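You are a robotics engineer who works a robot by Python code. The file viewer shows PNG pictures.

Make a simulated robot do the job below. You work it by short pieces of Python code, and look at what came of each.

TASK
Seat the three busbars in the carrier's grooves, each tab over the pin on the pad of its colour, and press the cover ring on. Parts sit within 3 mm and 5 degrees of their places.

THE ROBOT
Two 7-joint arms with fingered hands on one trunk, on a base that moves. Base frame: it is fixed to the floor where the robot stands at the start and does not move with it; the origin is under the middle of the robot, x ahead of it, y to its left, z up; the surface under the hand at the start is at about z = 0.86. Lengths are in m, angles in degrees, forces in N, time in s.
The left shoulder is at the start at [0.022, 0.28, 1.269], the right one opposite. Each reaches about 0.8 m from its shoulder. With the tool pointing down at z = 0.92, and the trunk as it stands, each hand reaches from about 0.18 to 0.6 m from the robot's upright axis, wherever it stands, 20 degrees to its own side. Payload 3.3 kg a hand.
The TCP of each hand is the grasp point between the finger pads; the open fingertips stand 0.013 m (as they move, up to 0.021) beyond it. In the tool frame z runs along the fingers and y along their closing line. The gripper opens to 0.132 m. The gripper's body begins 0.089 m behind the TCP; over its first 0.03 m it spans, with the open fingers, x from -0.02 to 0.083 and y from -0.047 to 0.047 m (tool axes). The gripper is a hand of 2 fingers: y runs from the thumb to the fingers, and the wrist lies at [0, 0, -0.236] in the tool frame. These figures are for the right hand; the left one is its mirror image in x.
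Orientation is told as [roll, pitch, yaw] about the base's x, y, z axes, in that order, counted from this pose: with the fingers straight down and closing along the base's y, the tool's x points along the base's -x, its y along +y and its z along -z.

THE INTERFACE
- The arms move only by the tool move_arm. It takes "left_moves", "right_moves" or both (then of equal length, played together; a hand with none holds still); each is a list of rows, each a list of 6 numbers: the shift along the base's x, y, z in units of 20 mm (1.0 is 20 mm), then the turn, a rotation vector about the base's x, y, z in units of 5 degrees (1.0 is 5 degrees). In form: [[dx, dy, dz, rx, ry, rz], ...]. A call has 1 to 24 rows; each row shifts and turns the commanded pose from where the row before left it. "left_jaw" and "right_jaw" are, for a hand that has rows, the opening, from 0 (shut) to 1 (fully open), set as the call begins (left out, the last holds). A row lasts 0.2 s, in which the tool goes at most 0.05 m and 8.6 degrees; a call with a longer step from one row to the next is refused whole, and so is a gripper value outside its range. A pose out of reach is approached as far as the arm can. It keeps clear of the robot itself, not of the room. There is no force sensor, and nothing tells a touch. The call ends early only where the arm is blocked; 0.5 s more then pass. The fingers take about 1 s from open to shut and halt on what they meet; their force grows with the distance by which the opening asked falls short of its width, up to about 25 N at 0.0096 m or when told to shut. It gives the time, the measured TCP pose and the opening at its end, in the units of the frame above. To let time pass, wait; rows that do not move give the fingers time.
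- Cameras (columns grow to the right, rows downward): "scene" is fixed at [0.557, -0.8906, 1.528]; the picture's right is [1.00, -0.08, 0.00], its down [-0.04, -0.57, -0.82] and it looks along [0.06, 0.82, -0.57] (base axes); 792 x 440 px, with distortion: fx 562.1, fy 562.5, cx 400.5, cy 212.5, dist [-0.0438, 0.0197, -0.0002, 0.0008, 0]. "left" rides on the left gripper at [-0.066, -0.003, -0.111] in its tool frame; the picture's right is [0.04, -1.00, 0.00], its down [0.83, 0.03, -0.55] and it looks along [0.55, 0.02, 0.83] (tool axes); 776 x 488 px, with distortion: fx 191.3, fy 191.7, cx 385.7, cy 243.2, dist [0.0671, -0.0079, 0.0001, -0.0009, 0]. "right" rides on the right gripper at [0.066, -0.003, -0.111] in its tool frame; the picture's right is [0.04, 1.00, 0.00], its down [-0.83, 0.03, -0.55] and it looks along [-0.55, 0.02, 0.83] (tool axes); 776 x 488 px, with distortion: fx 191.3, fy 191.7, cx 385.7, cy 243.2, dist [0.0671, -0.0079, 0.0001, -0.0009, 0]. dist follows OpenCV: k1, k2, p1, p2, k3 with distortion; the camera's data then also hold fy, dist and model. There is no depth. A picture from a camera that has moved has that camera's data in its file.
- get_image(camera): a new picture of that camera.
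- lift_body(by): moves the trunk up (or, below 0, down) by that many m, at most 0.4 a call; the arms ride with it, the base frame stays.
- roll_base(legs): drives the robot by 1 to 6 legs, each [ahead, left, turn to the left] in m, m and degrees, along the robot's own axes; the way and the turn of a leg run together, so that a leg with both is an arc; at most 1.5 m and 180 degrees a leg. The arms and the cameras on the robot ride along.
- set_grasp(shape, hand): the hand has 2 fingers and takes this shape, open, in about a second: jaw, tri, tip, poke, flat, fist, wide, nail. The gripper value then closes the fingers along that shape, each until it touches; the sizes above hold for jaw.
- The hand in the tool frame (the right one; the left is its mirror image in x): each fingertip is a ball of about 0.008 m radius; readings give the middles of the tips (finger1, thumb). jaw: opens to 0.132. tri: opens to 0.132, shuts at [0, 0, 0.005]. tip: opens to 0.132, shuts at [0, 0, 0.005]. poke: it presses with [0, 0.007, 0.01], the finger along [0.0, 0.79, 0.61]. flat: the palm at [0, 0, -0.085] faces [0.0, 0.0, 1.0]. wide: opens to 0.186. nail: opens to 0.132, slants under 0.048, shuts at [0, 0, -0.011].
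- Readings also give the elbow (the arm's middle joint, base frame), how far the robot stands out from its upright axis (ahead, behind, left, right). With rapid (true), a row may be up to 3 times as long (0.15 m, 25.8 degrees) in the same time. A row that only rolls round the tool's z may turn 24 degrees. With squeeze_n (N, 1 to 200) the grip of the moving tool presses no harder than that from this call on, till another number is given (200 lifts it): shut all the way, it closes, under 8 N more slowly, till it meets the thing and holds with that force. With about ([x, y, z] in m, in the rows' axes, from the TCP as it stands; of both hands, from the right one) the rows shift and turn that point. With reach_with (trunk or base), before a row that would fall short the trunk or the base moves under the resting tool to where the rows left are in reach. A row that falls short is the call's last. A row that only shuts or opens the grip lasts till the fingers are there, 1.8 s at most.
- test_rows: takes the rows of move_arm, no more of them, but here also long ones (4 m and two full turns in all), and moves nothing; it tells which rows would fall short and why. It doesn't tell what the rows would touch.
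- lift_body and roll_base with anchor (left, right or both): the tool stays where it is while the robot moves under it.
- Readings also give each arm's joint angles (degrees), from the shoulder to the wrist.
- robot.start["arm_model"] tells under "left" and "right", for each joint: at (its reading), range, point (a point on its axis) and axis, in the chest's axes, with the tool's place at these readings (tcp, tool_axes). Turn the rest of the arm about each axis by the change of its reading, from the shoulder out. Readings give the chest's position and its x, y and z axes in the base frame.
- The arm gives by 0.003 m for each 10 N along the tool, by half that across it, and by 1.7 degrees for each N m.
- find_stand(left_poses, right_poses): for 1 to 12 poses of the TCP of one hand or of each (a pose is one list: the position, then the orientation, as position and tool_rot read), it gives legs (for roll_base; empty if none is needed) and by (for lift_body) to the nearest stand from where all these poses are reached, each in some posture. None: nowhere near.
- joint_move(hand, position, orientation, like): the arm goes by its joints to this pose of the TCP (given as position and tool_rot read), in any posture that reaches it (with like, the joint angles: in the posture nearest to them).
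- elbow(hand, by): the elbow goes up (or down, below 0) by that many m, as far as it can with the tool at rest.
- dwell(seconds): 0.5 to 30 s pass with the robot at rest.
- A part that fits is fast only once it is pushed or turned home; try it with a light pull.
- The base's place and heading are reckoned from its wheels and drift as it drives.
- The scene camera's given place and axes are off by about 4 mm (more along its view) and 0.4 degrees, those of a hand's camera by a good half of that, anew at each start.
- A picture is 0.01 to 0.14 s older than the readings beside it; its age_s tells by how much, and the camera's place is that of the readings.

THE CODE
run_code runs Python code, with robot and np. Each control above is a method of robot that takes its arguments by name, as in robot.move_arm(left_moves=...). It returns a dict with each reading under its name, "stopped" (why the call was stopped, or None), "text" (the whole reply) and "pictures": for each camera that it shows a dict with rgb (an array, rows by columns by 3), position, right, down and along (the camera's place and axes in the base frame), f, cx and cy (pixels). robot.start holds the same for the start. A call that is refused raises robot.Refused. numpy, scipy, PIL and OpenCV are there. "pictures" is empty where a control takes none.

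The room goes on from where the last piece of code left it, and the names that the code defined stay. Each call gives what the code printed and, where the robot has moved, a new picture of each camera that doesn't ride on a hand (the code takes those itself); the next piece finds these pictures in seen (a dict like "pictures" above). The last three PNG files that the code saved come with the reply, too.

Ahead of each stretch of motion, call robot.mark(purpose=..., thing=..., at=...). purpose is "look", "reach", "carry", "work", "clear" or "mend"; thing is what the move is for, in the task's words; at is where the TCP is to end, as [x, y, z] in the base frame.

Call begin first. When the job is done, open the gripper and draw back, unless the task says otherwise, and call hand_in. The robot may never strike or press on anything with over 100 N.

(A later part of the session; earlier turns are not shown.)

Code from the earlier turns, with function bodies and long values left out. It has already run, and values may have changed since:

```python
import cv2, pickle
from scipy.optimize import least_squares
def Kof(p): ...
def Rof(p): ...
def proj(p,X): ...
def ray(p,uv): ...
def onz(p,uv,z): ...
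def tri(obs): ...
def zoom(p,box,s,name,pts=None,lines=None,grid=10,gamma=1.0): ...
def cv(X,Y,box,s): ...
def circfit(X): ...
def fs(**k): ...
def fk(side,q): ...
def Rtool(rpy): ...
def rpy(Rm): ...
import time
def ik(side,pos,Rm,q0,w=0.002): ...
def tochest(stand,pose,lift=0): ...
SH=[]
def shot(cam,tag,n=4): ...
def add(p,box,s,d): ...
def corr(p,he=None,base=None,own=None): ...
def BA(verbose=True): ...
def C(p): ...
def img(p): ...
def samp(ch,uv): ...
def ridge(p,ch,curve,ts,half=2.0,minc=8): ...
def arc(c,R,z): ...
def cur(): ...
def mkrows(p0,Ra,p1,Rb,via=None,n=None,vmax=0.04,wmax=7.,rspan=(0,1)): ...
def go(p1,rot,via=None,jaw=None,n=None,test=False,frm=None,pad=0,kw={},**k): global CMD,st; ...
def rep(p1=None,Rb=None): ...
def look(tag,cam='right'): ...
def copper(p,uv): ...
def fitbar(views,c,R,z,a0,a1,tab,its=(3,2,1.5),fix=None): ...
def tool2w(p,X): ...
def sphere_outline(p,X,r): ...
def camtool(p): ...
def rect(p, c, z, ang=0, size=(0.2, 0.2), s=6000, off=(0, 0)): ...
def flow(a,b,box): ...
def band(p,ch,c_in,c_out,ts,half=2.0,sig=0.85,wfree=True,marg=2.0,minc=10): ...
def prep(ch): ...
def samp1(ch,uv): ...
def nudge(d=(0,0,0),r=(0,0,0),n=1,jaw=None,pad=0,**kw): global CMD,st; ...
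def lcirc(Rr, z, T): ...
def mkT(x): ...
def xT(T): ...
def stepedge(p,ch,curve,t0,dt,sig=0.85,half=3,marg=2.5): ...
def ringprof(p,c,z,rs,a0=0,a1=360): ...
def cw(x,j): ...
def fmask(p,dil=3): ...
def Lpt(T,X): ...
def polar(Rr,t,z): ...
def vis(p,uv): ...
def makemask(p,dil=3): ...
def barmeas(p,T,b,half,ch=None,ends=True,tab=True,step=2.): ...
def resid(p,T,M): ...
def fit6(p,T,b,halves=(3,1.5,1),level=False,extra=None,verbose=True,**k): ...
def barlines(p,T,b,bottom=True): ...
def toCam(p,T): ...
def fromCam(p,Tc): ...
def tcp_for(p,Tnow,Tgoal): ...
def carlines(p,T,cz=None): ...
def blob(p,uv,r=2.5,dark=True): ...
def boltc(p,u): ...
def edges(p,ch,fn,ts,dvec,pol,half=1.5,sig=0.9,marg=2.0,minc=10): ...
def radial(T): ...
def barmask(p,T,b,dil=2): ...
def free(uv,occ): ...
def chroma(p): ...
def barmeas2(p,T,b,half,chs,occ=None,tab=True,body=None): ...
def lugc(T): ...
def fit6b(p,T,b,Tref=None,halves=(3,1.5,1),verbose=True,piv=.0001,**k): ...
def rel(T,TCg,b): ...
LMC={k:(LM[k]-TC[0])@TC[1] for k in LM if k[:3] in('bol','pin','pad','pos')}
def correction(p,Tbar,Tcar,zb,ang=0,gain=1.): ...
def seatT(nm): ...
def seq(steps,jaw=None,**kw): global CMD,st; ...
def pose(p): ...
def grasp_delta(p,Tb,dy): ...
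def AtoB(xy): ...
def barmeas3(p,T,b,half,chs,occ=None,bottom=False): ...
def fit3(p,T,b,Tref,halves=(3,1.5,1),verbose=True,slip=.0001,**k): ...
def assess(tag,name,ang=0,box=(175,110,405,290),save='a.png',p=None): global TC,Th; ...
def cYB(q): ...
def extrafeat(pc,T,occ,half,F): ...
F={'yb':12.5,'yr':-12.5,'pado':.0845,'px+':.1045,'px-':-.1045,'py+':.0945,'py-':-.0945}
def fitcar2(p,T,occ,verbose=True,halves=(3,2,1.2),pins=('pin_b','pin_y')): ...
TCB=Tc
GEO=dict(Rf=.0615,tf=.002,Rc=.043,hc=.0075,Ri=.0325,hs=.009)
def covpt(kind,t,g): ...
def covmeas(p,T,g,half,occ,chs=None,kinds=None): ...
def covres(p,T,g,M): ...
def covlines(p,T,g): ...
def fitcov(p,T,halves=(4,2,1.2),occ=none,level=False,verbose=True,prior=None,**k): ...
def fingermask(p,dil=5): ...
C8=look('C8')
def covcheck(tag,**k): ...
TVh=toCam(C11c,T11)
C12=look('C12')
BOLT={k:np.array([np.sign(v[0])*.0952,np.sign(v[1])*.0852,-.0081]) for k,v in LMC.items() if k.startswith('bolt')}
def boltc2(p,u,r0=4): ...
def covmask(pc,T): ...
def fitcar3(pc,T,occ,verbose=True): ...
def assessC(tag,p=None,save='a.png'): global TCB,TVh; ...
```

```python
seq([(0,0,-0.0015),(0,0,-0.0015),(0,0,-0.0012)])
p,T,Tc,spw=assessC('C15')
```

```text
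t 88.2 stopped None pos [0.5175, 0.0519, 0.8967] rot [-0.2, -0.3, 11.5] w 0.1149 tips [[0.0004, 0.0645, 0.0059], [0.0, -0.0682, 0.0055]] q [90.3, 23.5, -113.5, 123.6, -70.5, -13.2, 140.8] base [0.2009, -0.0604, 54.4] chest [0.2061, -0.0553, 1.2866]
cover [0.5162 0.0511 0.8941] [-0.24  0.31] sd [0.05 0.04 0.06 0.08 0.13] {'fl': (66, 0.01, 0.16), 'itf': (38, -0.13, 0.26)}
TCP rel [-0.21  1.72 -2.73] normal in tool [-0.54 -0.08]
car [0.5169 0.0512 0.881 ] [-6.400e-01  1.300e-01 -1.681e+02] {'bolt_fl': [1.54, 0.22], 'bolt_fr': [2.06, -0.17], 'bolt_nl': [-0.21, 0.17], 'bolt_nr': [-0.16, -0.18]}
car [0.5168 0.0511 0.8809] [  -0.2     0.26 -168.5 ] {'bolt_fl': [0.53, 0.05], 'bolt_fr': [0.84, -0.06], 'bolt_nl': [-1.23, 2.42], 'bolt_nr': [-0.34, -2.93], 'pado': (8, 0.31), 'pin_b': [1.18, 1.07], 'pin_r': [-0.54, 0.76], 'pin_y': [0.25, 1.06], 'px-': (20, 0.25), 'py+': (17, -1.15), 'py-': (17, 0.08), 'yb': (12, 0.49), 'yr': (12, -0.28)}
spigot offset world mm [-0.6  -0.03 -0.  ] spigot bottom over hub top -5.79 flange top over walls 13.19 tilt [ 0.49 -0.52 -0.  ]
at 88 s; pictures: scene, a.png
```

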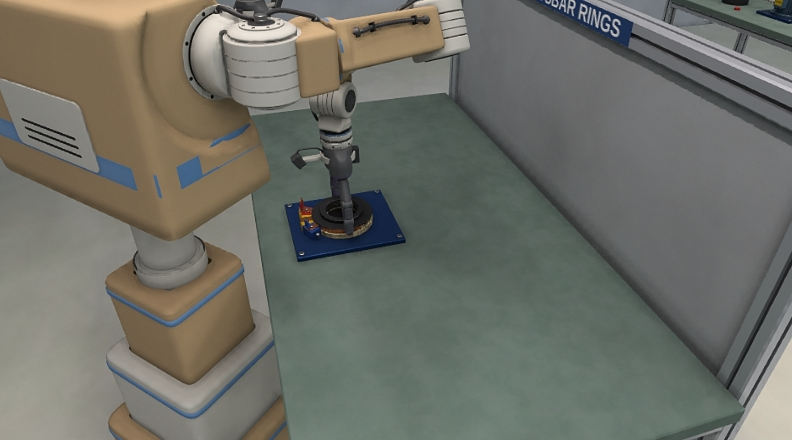

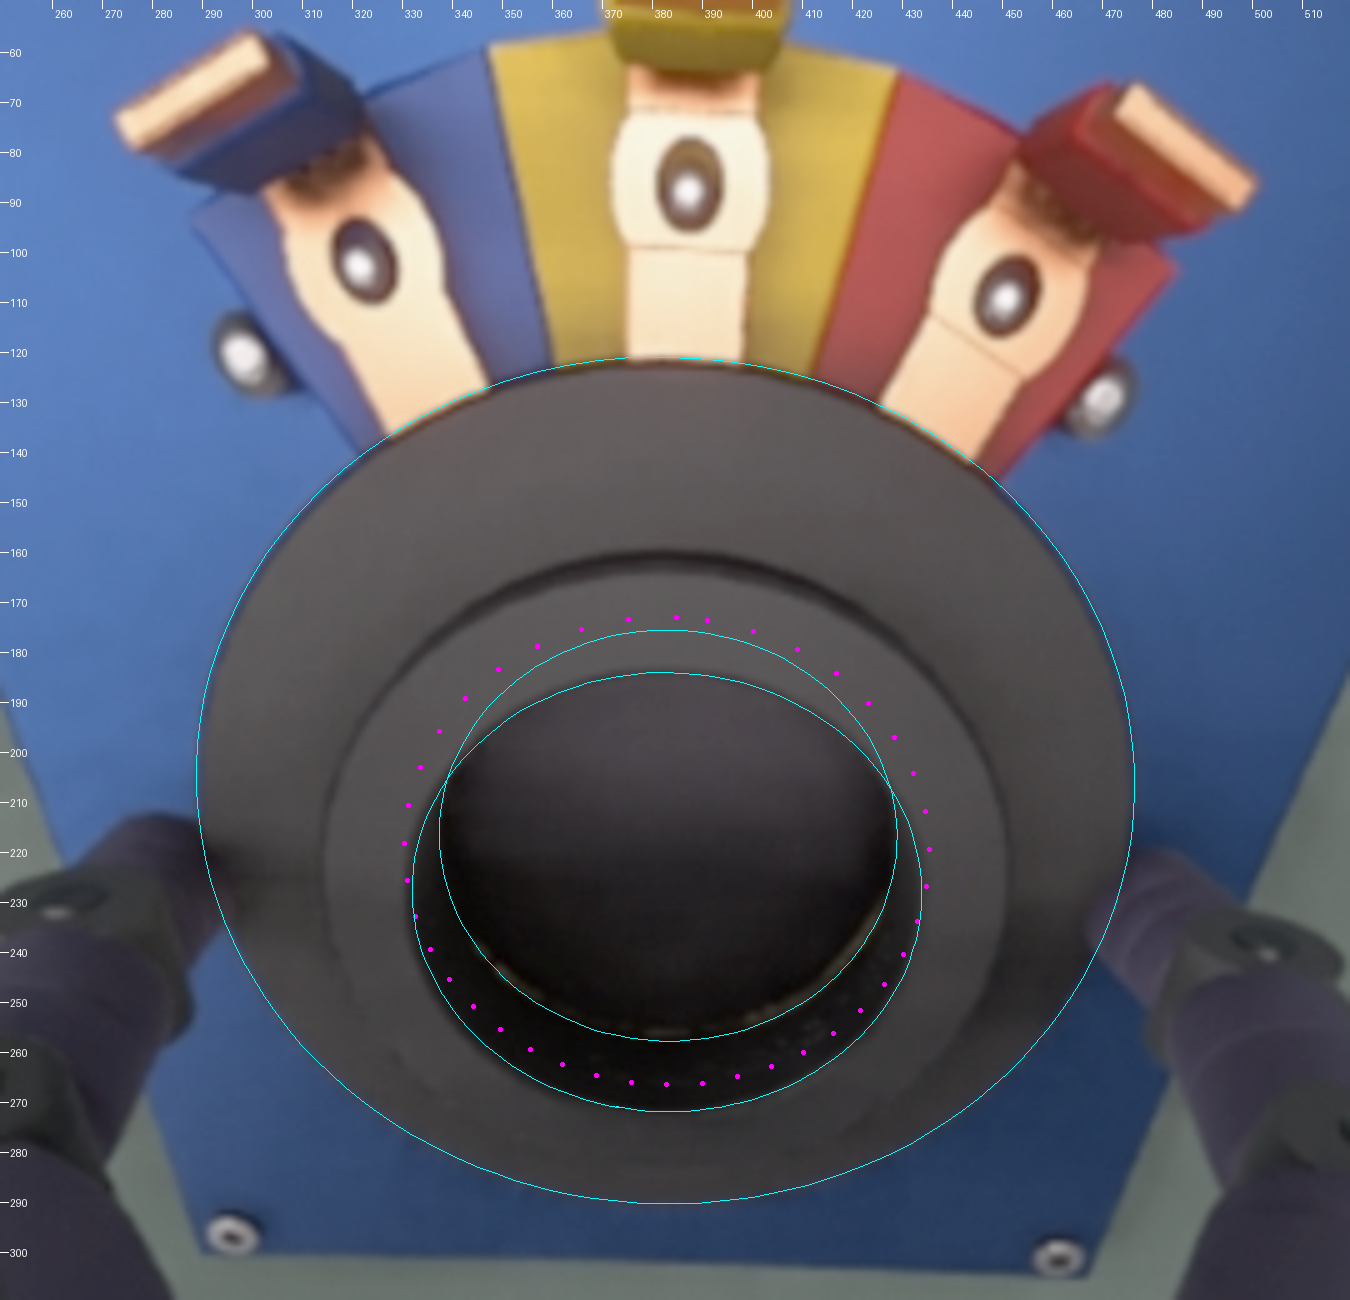

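```python
def fitcar3(pc,T,occ,verbose=True):
    x=xT(T)
    for it in range(3):
        T=mkT(x); M=[]
        for k,X in BOLT.items():
            u=proj(pc,Lpt(T,X))[0]
            if not(8<u[0]<768 and 150<u[1]<480) or not free(u[None],occ)[0]: continue
            b=boltc2(pc,u,2)
            if b is not None and np.linalg.norm(b-u)<4:
                for n in([1.,0],[0,1.]): M.append((X,b,np.array(n),2.5,k))
        for m in extrafeat(pc,T,occ,(5,3,2)[it],F):
            if m[4] not in('pado','px+'): M.append(m[:3]+(.25 if m[4][:2] in('px','py') else .5,m[4]))
        for k,X in PINC.items():
            u=proj(pc,Lpt(T,X))[0]; q=dict(f32=np.repeat(img(pc)[...,2:3],3,2)); b=blob(q,u,3.5,False)
            for n in([1.,0],[0,1.]): M.append((X,b,np.array(n),1.,k))
        f=lambda x: np.r_[resid(pc,mkT(x),M)/.2,x[3:5]/np.radians(.5)]
        s=least_squares(f,x,x_scale=[.001]*3+[.01]*3,loss='soft_l1',f_scale=1.5); x=s.x
    if verbose:
        r=resid(pc,mkT(x),M)/np.array([m[3] for m in M]); kinds=np.array([m[4] for m in M])
        print('car',x[:3].round(4),np.degrees(x[3:]).round(2),{str(k):(r[kinds==k].round(2).tolist() if (kinds==k).sum()==2 else (int((kinds==k).sum()),float(r[kinds==k].mean().round(2)))) for k in np.unique(kinds)})
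    return mkT(x)
byTag={q['tag']:q for q in SH if q['cam']=='right'}
# pin and post highlights as seen in the hover picture
pc=C(byTag['C13']); Tk=mkT([.5171,.0499,.8800,np.radians(-.1),np.radians(.18),np.radians(-168.5)]); PINC={}
q=dict(f32=np.repeat(img(pc)[...,2:3],3,2))
for k in('pin_y','pin_b','pin_r','post_b','post_r'):
    b=blob(q,proj(pc,Lpt(Tk,LMC[k]))[0],3.5,False); d_=ray(pc,b)[0]@Tk[1]; o=(pc['position']-Tk[0])@Tk[1]; PINC[k]=o+d_*(LMC[k][2]-o[2])/d_[2]
TCk=TCB
for tg in('C13','C14','C15'):
    TCB=mkT([.517,.0508,.881,0,0,np.radians(-168.5)]); p,T,Tc,spw=assessC(tg,byTag[tg])
```

```text
cover [0.5175 0.0502 0.9007] [-0.26 -0.08] sd [0.05 0.04 0.06 0.08 0.13] {'fl': (65, 0.03, 0.16), 'itf': (36, -0.22, 0.33)}
TCP rel [-0.12  1.68 -2.8 ] normal in tool [-0.24 -0.04]
car [0.5171 0.0501 0.8798] [-3.0000e-02  3.0000e-01 -1.6858e+02] {'bolt_fl': [0.08, -0.07], 'bolt_fr': [-0.07, -0.03], 'pin_b': [0.65, -0.12], 'pin_r': [0.3, 0.07], 'pin_y': [0.54, 0.03], 'post_b': [0.57, -0.14], 'post_r': [0.15, 0.09], 'px-': (20, 0.18), 'py+': (17, -0.05), 'py-': (18, -0.12), 'yb': (12, 0.56), 'yr': (12, -0.04)}
spigot offset world mm [0.54 0.12 0.  ] spigot bottom over hub top 1.89 flange top over walls 20.87 tilt [ 0.35 -0.21  0.  ]
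cover [0.517  0.0517 0.8972] [-0.04 -0.58] sd [0.05 0.04 0.06 0.09 0.14] {'fl': (64, 0.01, 0.2), 'itf': (38, -0.19, 0.33)}
TCP rel [-0.22  1.73 -2.77] normal in tool [ 0.17 -0.02]
car [0.5173 0.0513 0.8817] [-6.0000e-02  4.2000e-01 -1.6849e+02] {'bolt_fl': [0.09, -0.07], 'bolt_fr': [-0.15, -0.06], 'pin_b': [0.73, -0.04], 'pin_r': [0.35, -0.06], 'pin_y': [0.58, 0.06], 'post_b': [0.87, -0.01], 'post_r': [0.45, 0.08], 'px-': (20, 0.19), 'py+': (17, -0.06), 'py-': (17, -0.15), 'yb': (12, 0.53), 'yr': (12, -0.01)}
spigot offset world mm [-0.1   0.42  0.  ] spigot bottom over hub top -3.48 flange top over walls 15.5 tilt [0.18 0.18 0.  ]
cover [0.5162 0.0511 0.8941] [-0.24  0.31] sd [0.05 0.04 0.06 0.08 0.13] {'fl': (66, 0.01, 0.16), 'itf': (38, -0.13, 0.26)}
TCP rel [-0.21  1.72 -2.73] normal in tool [-0.54 -0.08]
car [0.5163 0.0507 0.8813] [-2.0000e-02  2.3000e-01 -1.6863e+02] {'bolt_fl': [0.13, -0.09], 'bolt_fr': [-0.1, -0.04], 'pin_b': [0.7, -0.08], 'pin_r': [0.39, 0.02], 'pin_y': [0.6, 0.06], 'post_b': [0.83, -0.19], 'post_r': [0.38, 0.27], 'px-': (20, 0.2), 'py+': (17, -0.03), 'py-': (17, -0.16), 'yb': (12, 0.53), 'yr': (12, 0.02)}
spigot offset world mm [-0.12  0.34 -0.  ] spigot bottom over hub top -6.21 flange top over walls 12.77 tilt [ 0.3  -0.53  0.  ]
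at 88 s; pictures: a.png
```

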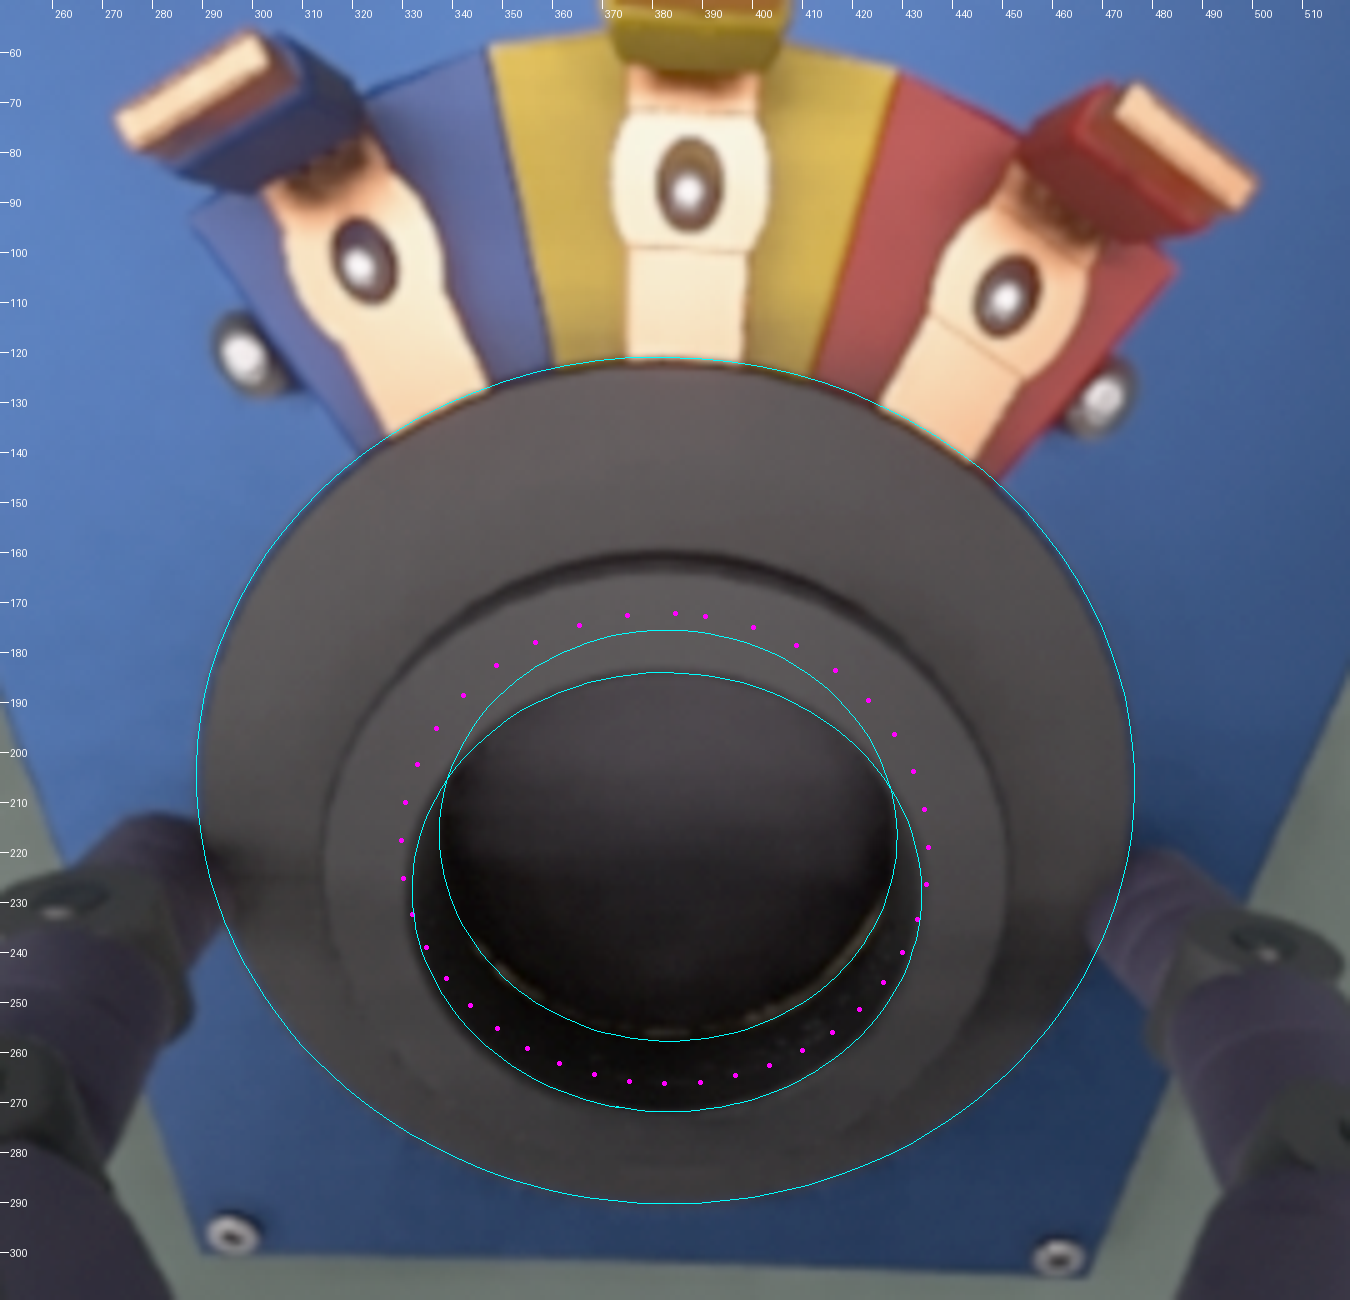

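```python
robot.mark(purpose='work',thing='cover ring',at=[0.517,0.052,0.895])
seq([(0,0,-0.002),(0,0,-0.002),(0,0,-0.002),(0,0,0),(0,0,0)],squeeze_n=25)
p,T,Tc,spw=assessC('C16')
```

```text
t 89.3 stopped None pos [0.5171, 0.0512, 0.894] rot [-0.4, -0.3, 11.4] w 0.1141 tips [[0.0005, 0.0624, 0.006], [0.0, -0.0667, 0.0053]] q [89.9, 23.5, -113.6, 122.8, -70.4, -13.1, 140.0] base [0.2009, -0.0605, 54.4] chest [0.2057, -0.0552, 1.2866]
cover [0.5169 0.0506 0.8933] [0.04 0.38] sd [0.05 0.04 0.06 0.08 0.13] {'fl': (62, 0.03, 0.16), 'itf': (40, -0.18, 0.29)}
TCP rel [-0.41  1.66 -0.49] normal in tool [-0.6  -0.54]
car [0.5171 0.0505 0.8806] [-7.0000e-02  3.6000e-01 -1.6858e+02] {'bolt_fl': [0.18, -0.13], 'bolt_fr': [-0.15, -0.08], 'pin_b': [0.84, -0.09], 'pin_r': [0.36, -0.02], 'pin_y': [0.66, 0.1], 'post_b': [0.65, -0.1], 'post_r': [0.51, 0.28], 'px-': (20, 0.33), 'py+': (17, 0.02), 'py-': (17, -0.14), 'yb': (12, 0.52), 'yr': (12, 0.02)}
spigot offset world mm [-0.24  0.11 -0.  ] spigot bottom over hub top -6.23 flange top over walls 12.75 tilt [ 0.09 -0.72 -0.  ]
at 89 s; pictures: scene, a.png
```

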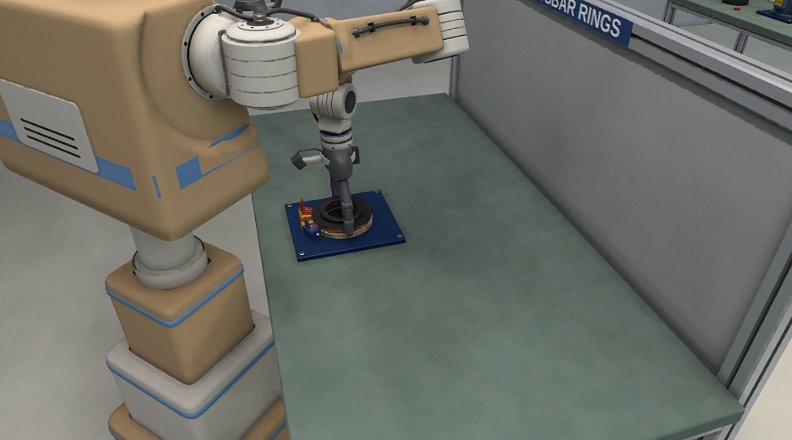

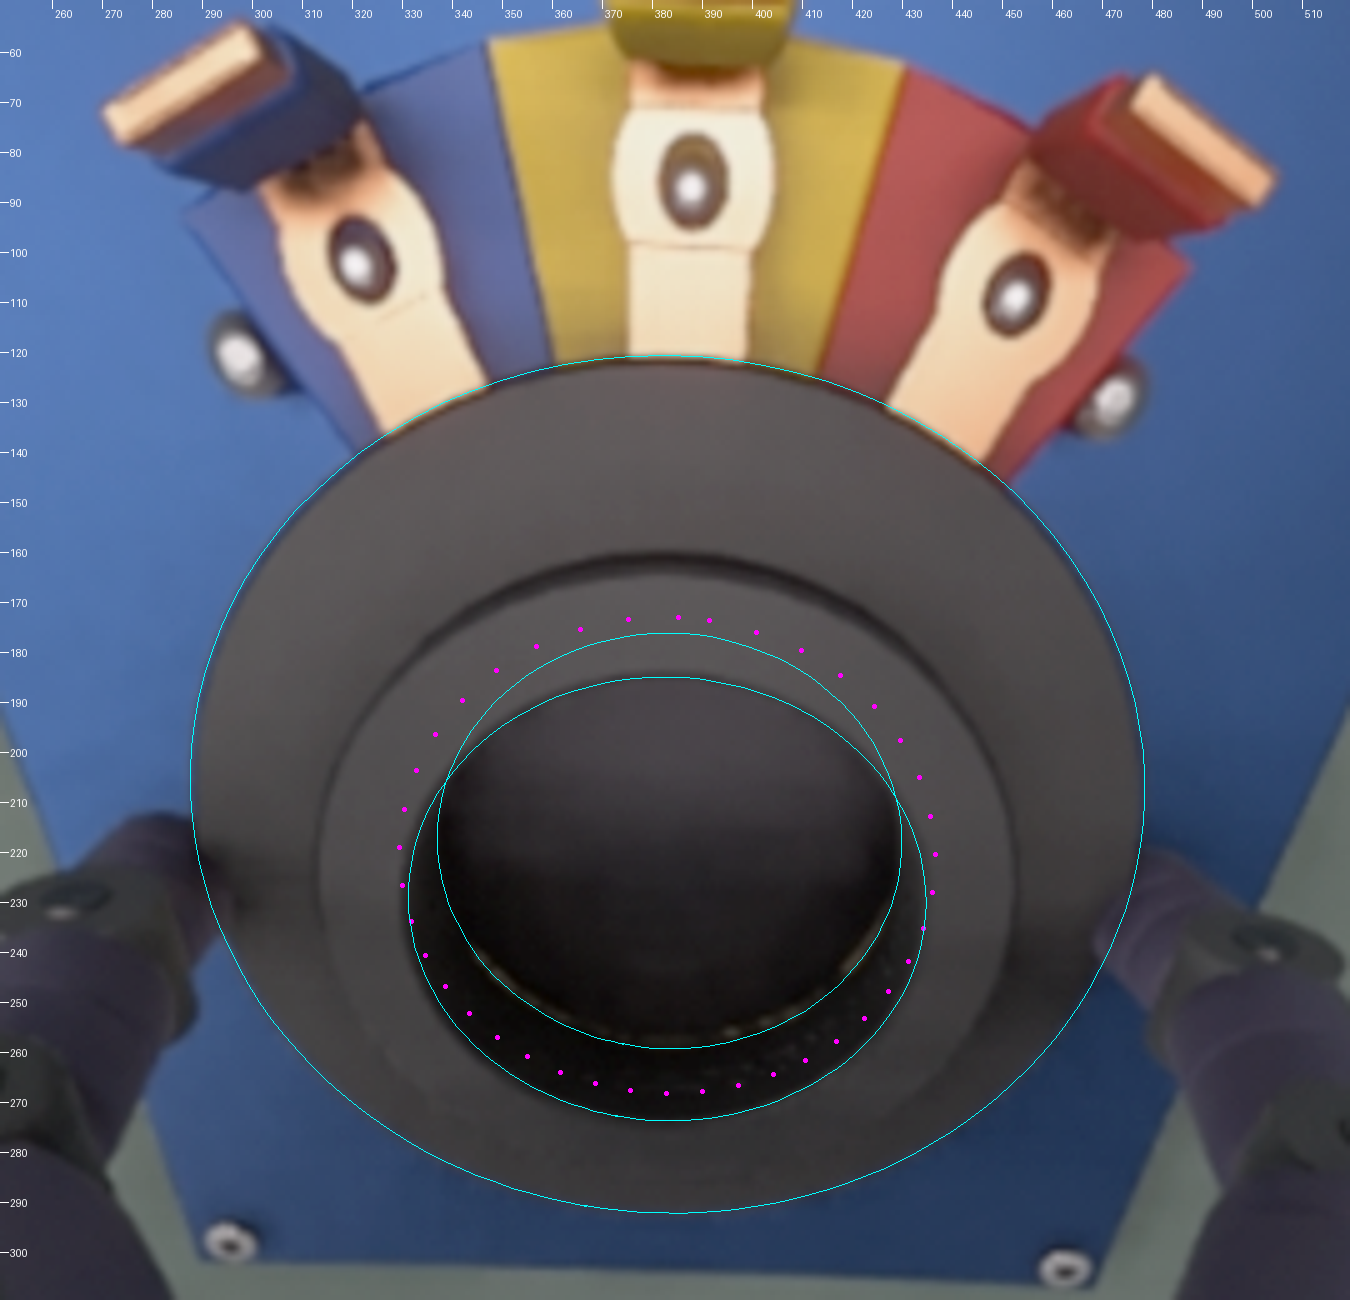

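```python
seq([(0,0,0.003),(0,0,0.0025),(0,0,0.0018)])
p,T,Tc,spw=assessC('C17')
```

```text
t 90.2 stopped None pos [0.5187, 0.0516, 0.8967] rot [-0.1, -0.2, 11.3] w 0.1144 tips [[0.0002, 0.064, 0.0062], [0.0, -0.0667, 0.0053]] q [90.3, 23.6, -113.3, 123.7, -70.7, -13.1, 140.9] base [0.2009, -0.0604, 54.4] chest [0.2052, -0.0549, 1.287]
cover [0.5156 0.0513 0.8935] [-0.03  0.22] sd [0.05 0.04 0.06 0.08 0.13] {'fl': (66, 0.01, 0.16), 'itf': (38, -0.14, 0.27)}
TCP rel [-0.34  1.68 -2.94] normal in tool [-0.46 -0.23]
car [0.5158 0.0511 0.8806] [-1.4000e-01  3.1000e-01 -1.6872e+02] {'bolt_fl': [0.21, -0.12], 'bolt_fr': [-0.07, -0.04], 'pin_b': [0.77, -0.15], 'pin_r': [0.36, 0.12], 'pin_y': [0.56, 0.09], 'post_b': [0.54, -0.51], 'post_r': [0.16, 0.31], 'px-': (20, 0.25), 'py+': (17, 0.04), 'py-': (17, -0.13), 'yb': (12, 0.51), 'yr': (12, 0.02)}
spigot offset world mm [-0.28  0.23 -0.  ] spigot bottom over hub top -6.09 flange top over walls 12.89 tilt [ 0.22 -0.49 -0.  ]
at 90 s; pictures: scene, a.png
```

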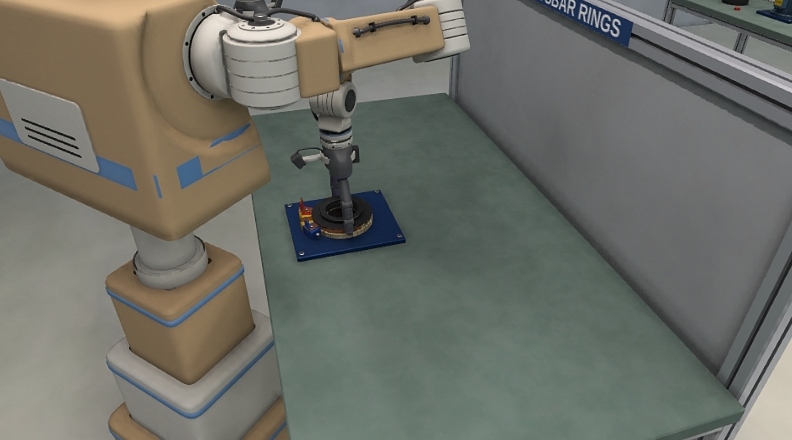

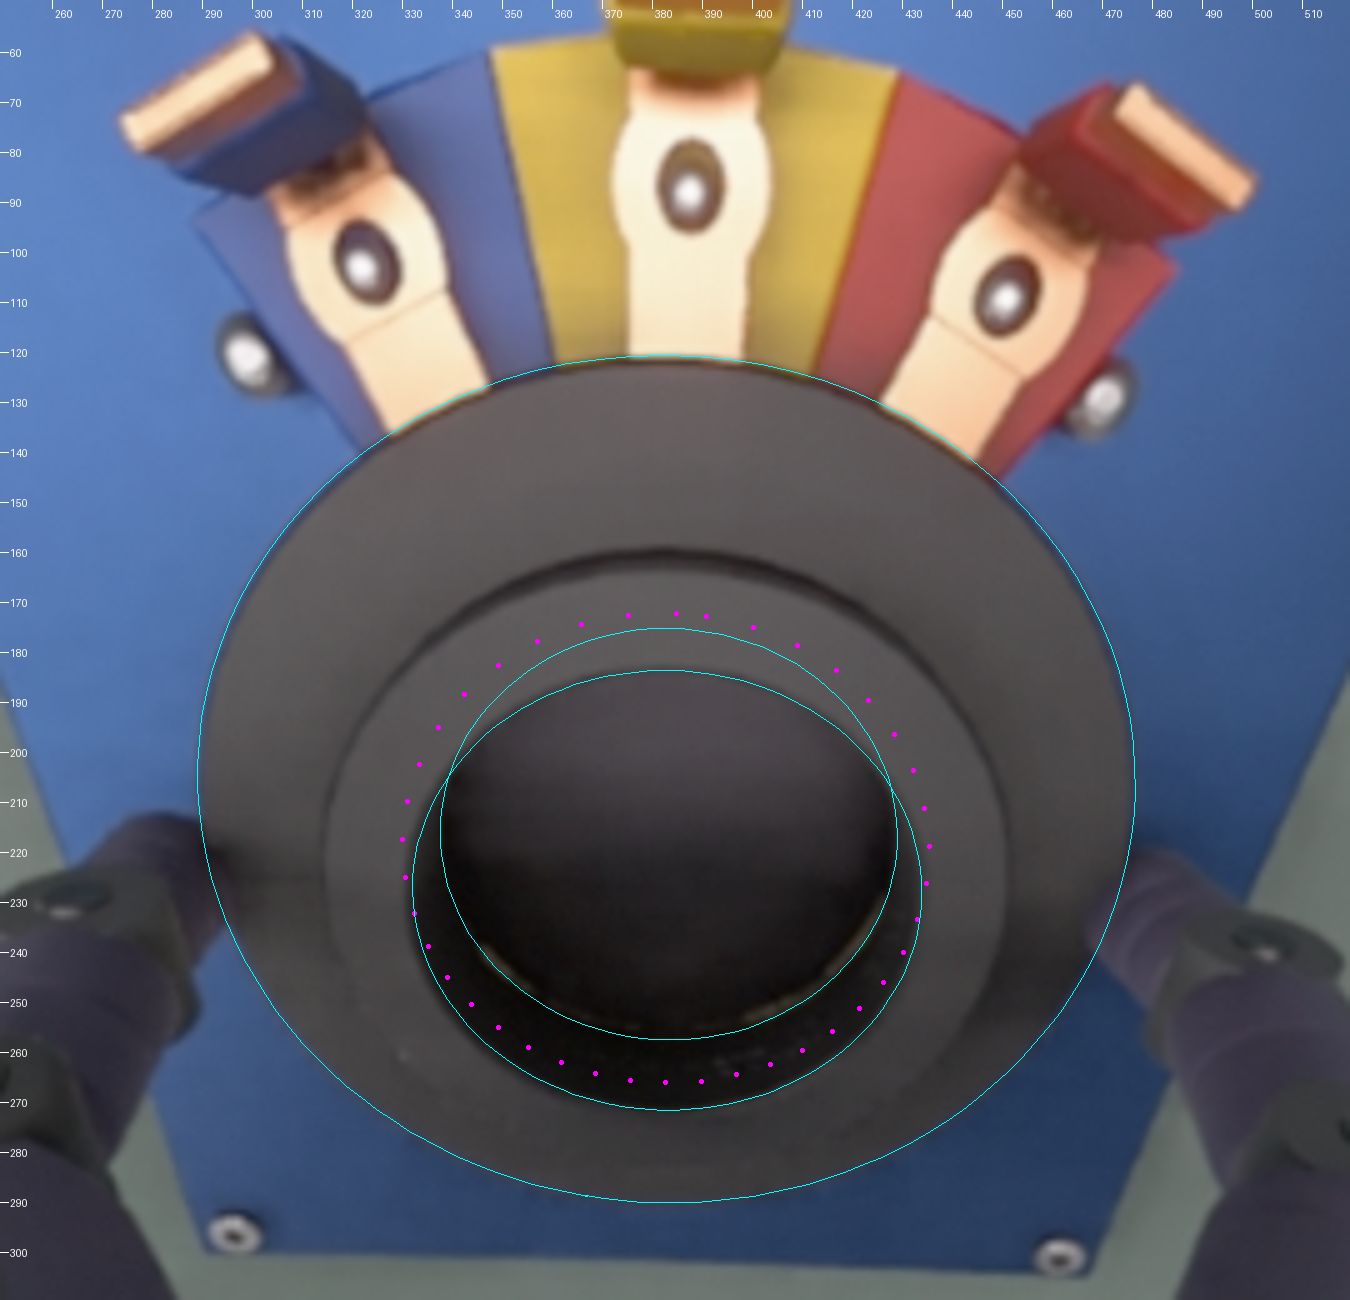

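```python
print(cur())
robot.mark(purpose='work', thing='cover ring', at=[0.518,0.0516,0.8997])
seq([(0,0,0.0015),(0,0,0.0015)])
p,T,Tc,spw=assessC('C18')
print(cur())
```

```text
(array([0.5187, 0.0516, 0.8967]), array([[-0.98060868, -0.19593987,  0.00376497],
       [-0.19594495,  0.98061436, -0.00102752],
       [-0.00349065, -0.00174532, -0.99999238]]))
t 90.9 stopped None pos [0.5165, 0.0513, 0.9] rot [-0.2, -0.1, 11.3] w 0.1144 tips [[0.0002, 0.064, 0.0062], [0.0, -0.0667, 0.0053]] q [90.7, 23.7, -113.1, 124.0, -70.9, -12.5, 141.0] base [0.2009, -0.0604, 54.4] chest [0.205, -0.0552, 1.2871]
cover [0.5162 0.0501 0.8966] [ 0.15 -1.53] sd [0.05 0.04 0.06 0.09 0.15] {'fl': (63, 0.02, 0.17), 'itf': (38, -0.23, 0.39)}
TCP rel [-0.58  1.79 -3.14] normal in tool [ 1.4  -0.15]
car [0.5165 0.05   0.8808] [-1.6000e-01  2.5000e-01 -1.6862e+02] {'bolt_fl': [0.24, -0.01], 'bolt_fr': [-0.09, -0.13], 'pin_b': [1.12, 0.08], 'pin_r': [0.18, 0.19], 'pin_y': [0.7, 0.31], 'post_b': [0.13, -0.43], 'post_r': [0.03, -0.38], 'px-': (20, 0.16), 'py+': (17, 0.2), 'py-': (17, -0.18), 'yb': (12, 0.28), 'yr': (12, -0.01)}
spigot offset world mm [-0.07  0.12  0.  ] spigot bottom over hub top -3.24 flange top over walls 15.74 tilt [0.07 1.31 0.01]
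(array([0.5165, 0.0513, 0.9   ]), array([[-0.98061316, -0.19593898,  0.00239546],
       [-0.19594585,  0.98060988, -0.003081  ],
       [-0.00174533, -0.00349065, -0.99999238]]))
at 91 s; pictures: scene, a.png
```

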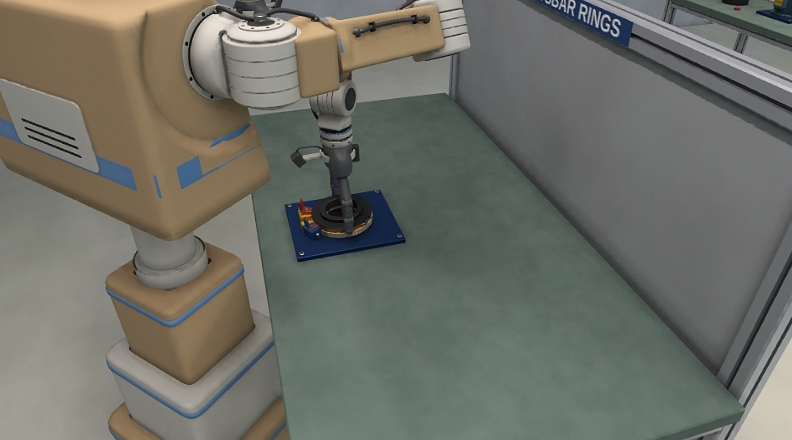

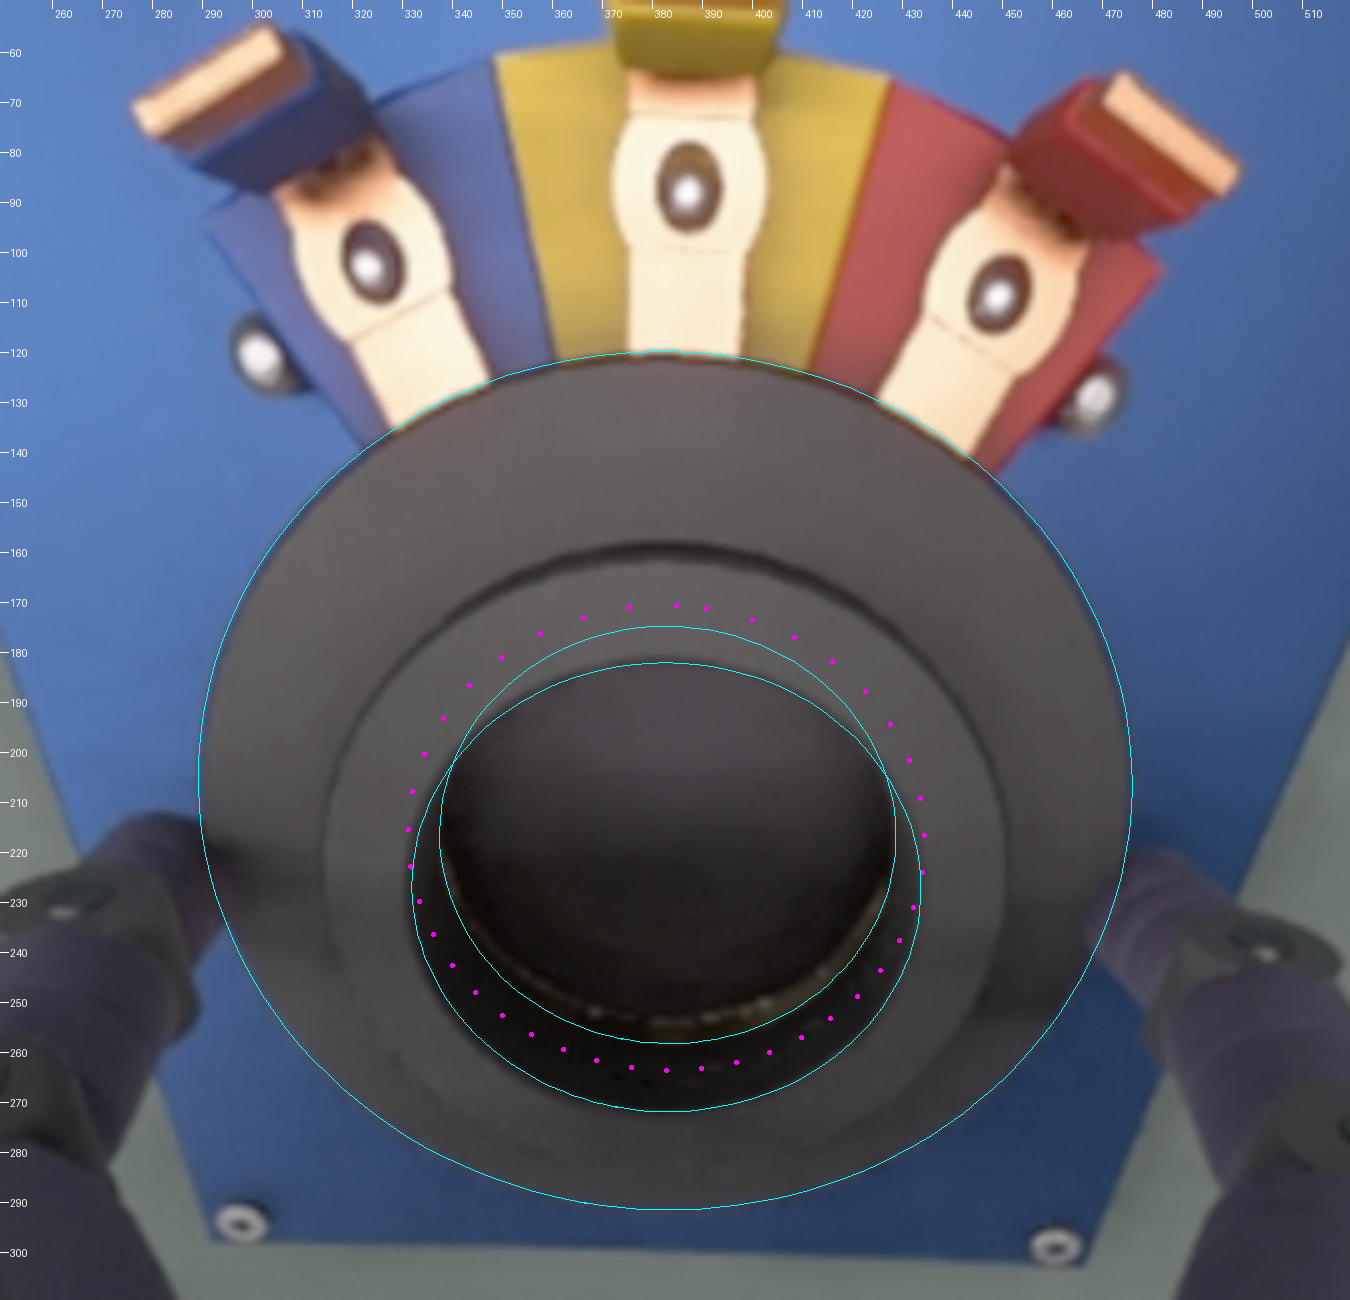

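```python
robot.mark(purpose='carry', thing='cover ring', at=[0.5165,0.0513,0.8967])
seq([(0,0,-0.0017),(0,0,-0.0016)])
p,T,Tc,spw=assessC('C19')
print(cur())
import inspect
```

```text
t 91.7 stopped None pos [0.517, 0.0508, 0.8979] rot [-0.2, -0.2, 11.4] w 0.1144 tips [[0.0005, 0.0635, 0.0056], [0.0, -0.0667, 0.0053]] q [90.3, 23.5, -113.2, 123.5, -70.8, -12.9, 140.7] base [0.2009, -0.0605, 54.4] chest [0.2052, -0.0553, 1.2871]
cover [0.5179 0.0509 0.8945] [-0.18 -0.22] sd [0.05 0.04 0.06 0.08 0.13] {'fl': (65, 0.02, 0.16), 'itf': (38, -0.11, 0.3)}
TCP rel [-0.46  1.9  -2.93] normal in tool [-0.1  -0.16]
car [0.5182 0.0507 0.8811] [-1.1000e-01  3.0000e-01 -1.6857e+02] {'bolt_fl': [0.01, 0.01], 'bolt_fr': [0.03, -0.03], 'pin_b': [0.89, -0.27], 'pin_r': [0.38, 0.15], 'pin_y': [0.57, 0.08], 'post_b': [0.16, -0.19], 'post_r': [0.12, -0.05], 'px-': (20, 0.17), 'py+': (17, 0.12), 'py-': (17, -0.24), 'yb': (12, 0.38), 'yr': (12, -0.02)}
spigot offset world mm [-0.22  0.26 -0.  ] spigot bottom over hub top -5.52 flange top over walls 13.47 tilt [ 0.35 -0.05  0.  ]
(array([0.517 , 0.0508, 0.8979]), array([[-0.9802652 , -0.19764419,  0.00411172],
       [-0.19765614,  0.98026761, -0.00273184],
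       [-0.00349065, -0.00349063, -0.99998782]]))
at 92 s; pictures: scene, a.png
```

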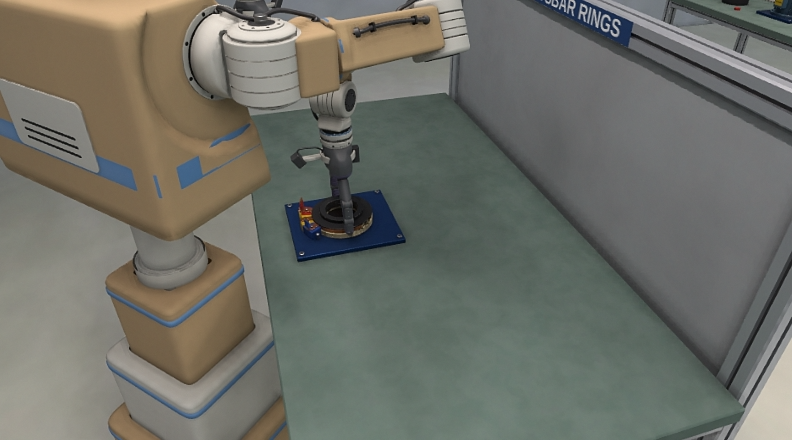

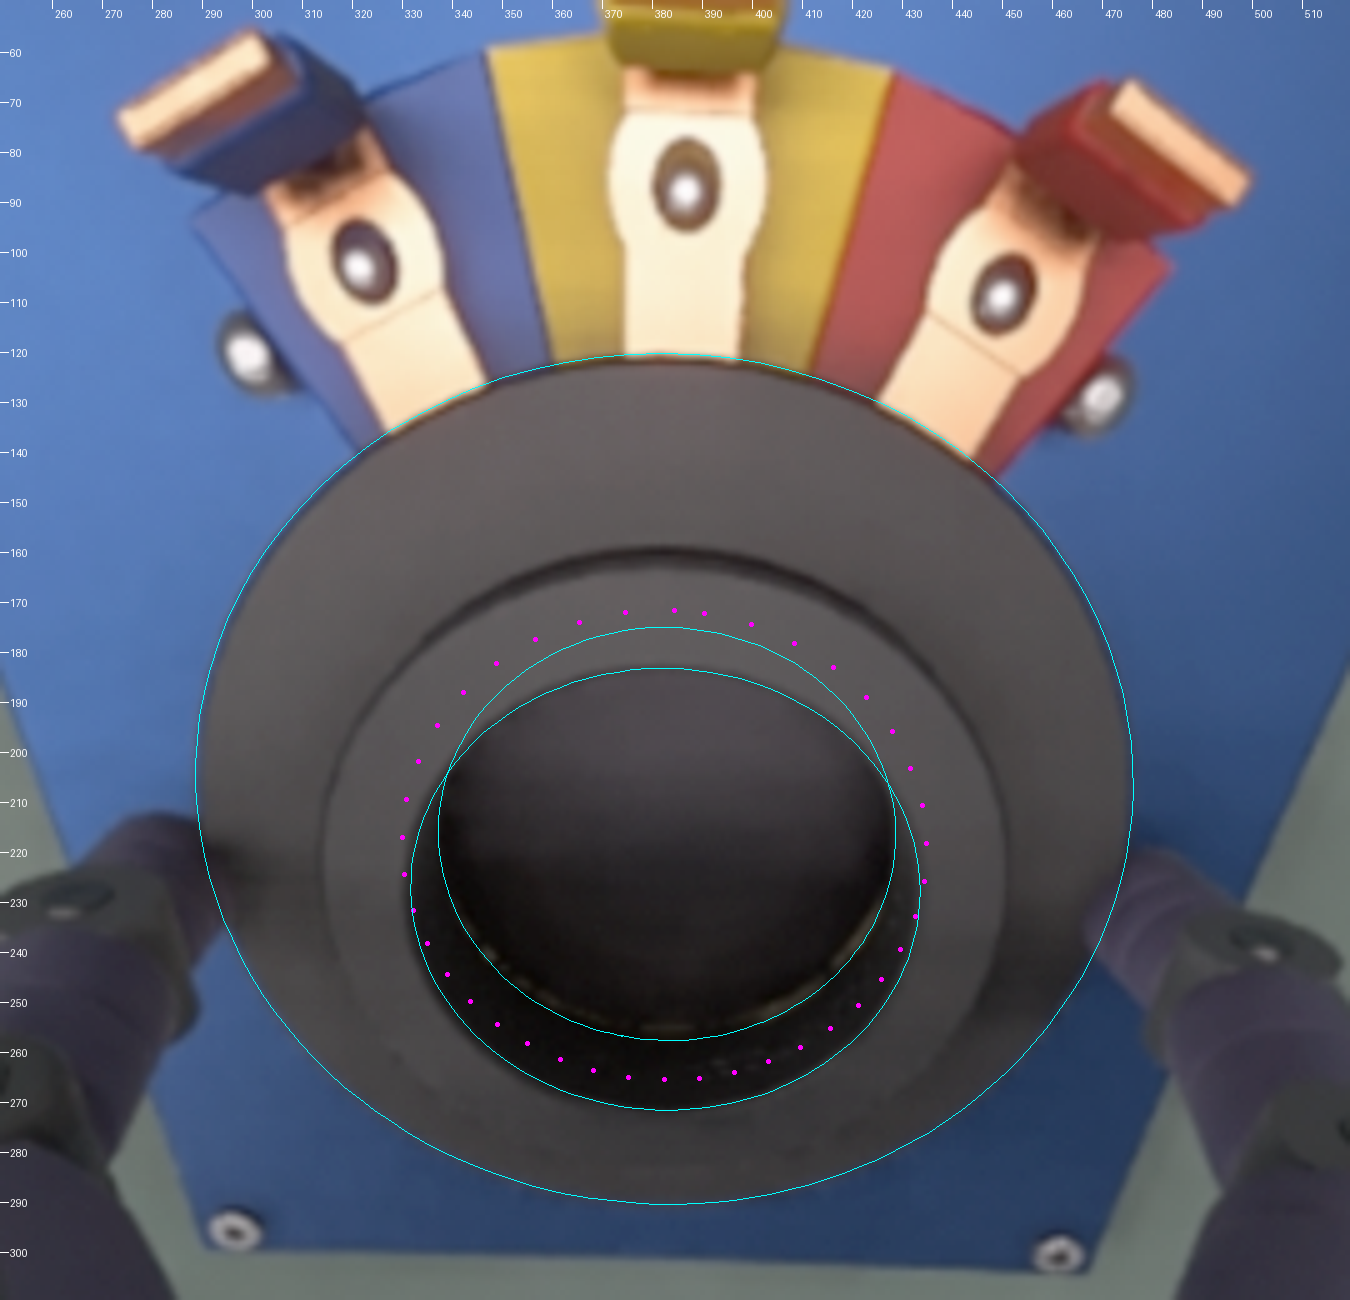

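```python
robot.mark(purpose='reach', thing='cover ring (top, to press it home)', at=[0.517,0.0495,0.910])
seq([(0,0,-0.0007),(0,0,0),(0,0,0.004),(-0.0001,-0.0007,0.007),(-0.0001,-0.0007,0.005)], jaw=1.0)
seq([(0,0,0),(0,0,-0.001),(0,0,-0.002)], jaw=0.69)
p=look('C20'); pc=C(p)
print(pose(p)[0])
Tg=(T[0]-np.array([0,0,0.0006]),T[1])
TVh=toCam(pc,Tg)
zoom(p,(230,50,540,330),4,'b.png',gamma=.7,lines=covlines(pc,Tg,GEO)[:3])
```

```text
t 93.6 stopped None pos [0.5187, 0.0504, 0.9133] rot [0.0, -0.2, 11.4] w 0.132 tips [[-0.0001, 0.0744, 0.0061], [0.0, -0.075, 0.0058]] q [92.5, 24.2, -111.8, 126.4, -72.2, -11.0, 143.0] base [0.2009, -0.0604, 54.4] chest [0.2051, -0.055, 1.2871]
t 95.3 stopped None pos [0.5181, 0.0504, 0.9103] rot [-0.2, -0.2, 11.4] w 0.0888 tips [[0.0004, 0.0531, 0.0044], [0.0004, -0.054, 0.0046]] q [92.1, 24.1, -112.0, 125.7, -72.0, -11.2, 142.5] base [0.2009, -0.0604, 54.4] chest [0.2052, -0.0549, 1.2871]
[0.51728563 0.05014928 0.90981705]
at 95 s; pictures: scene, b.png
```

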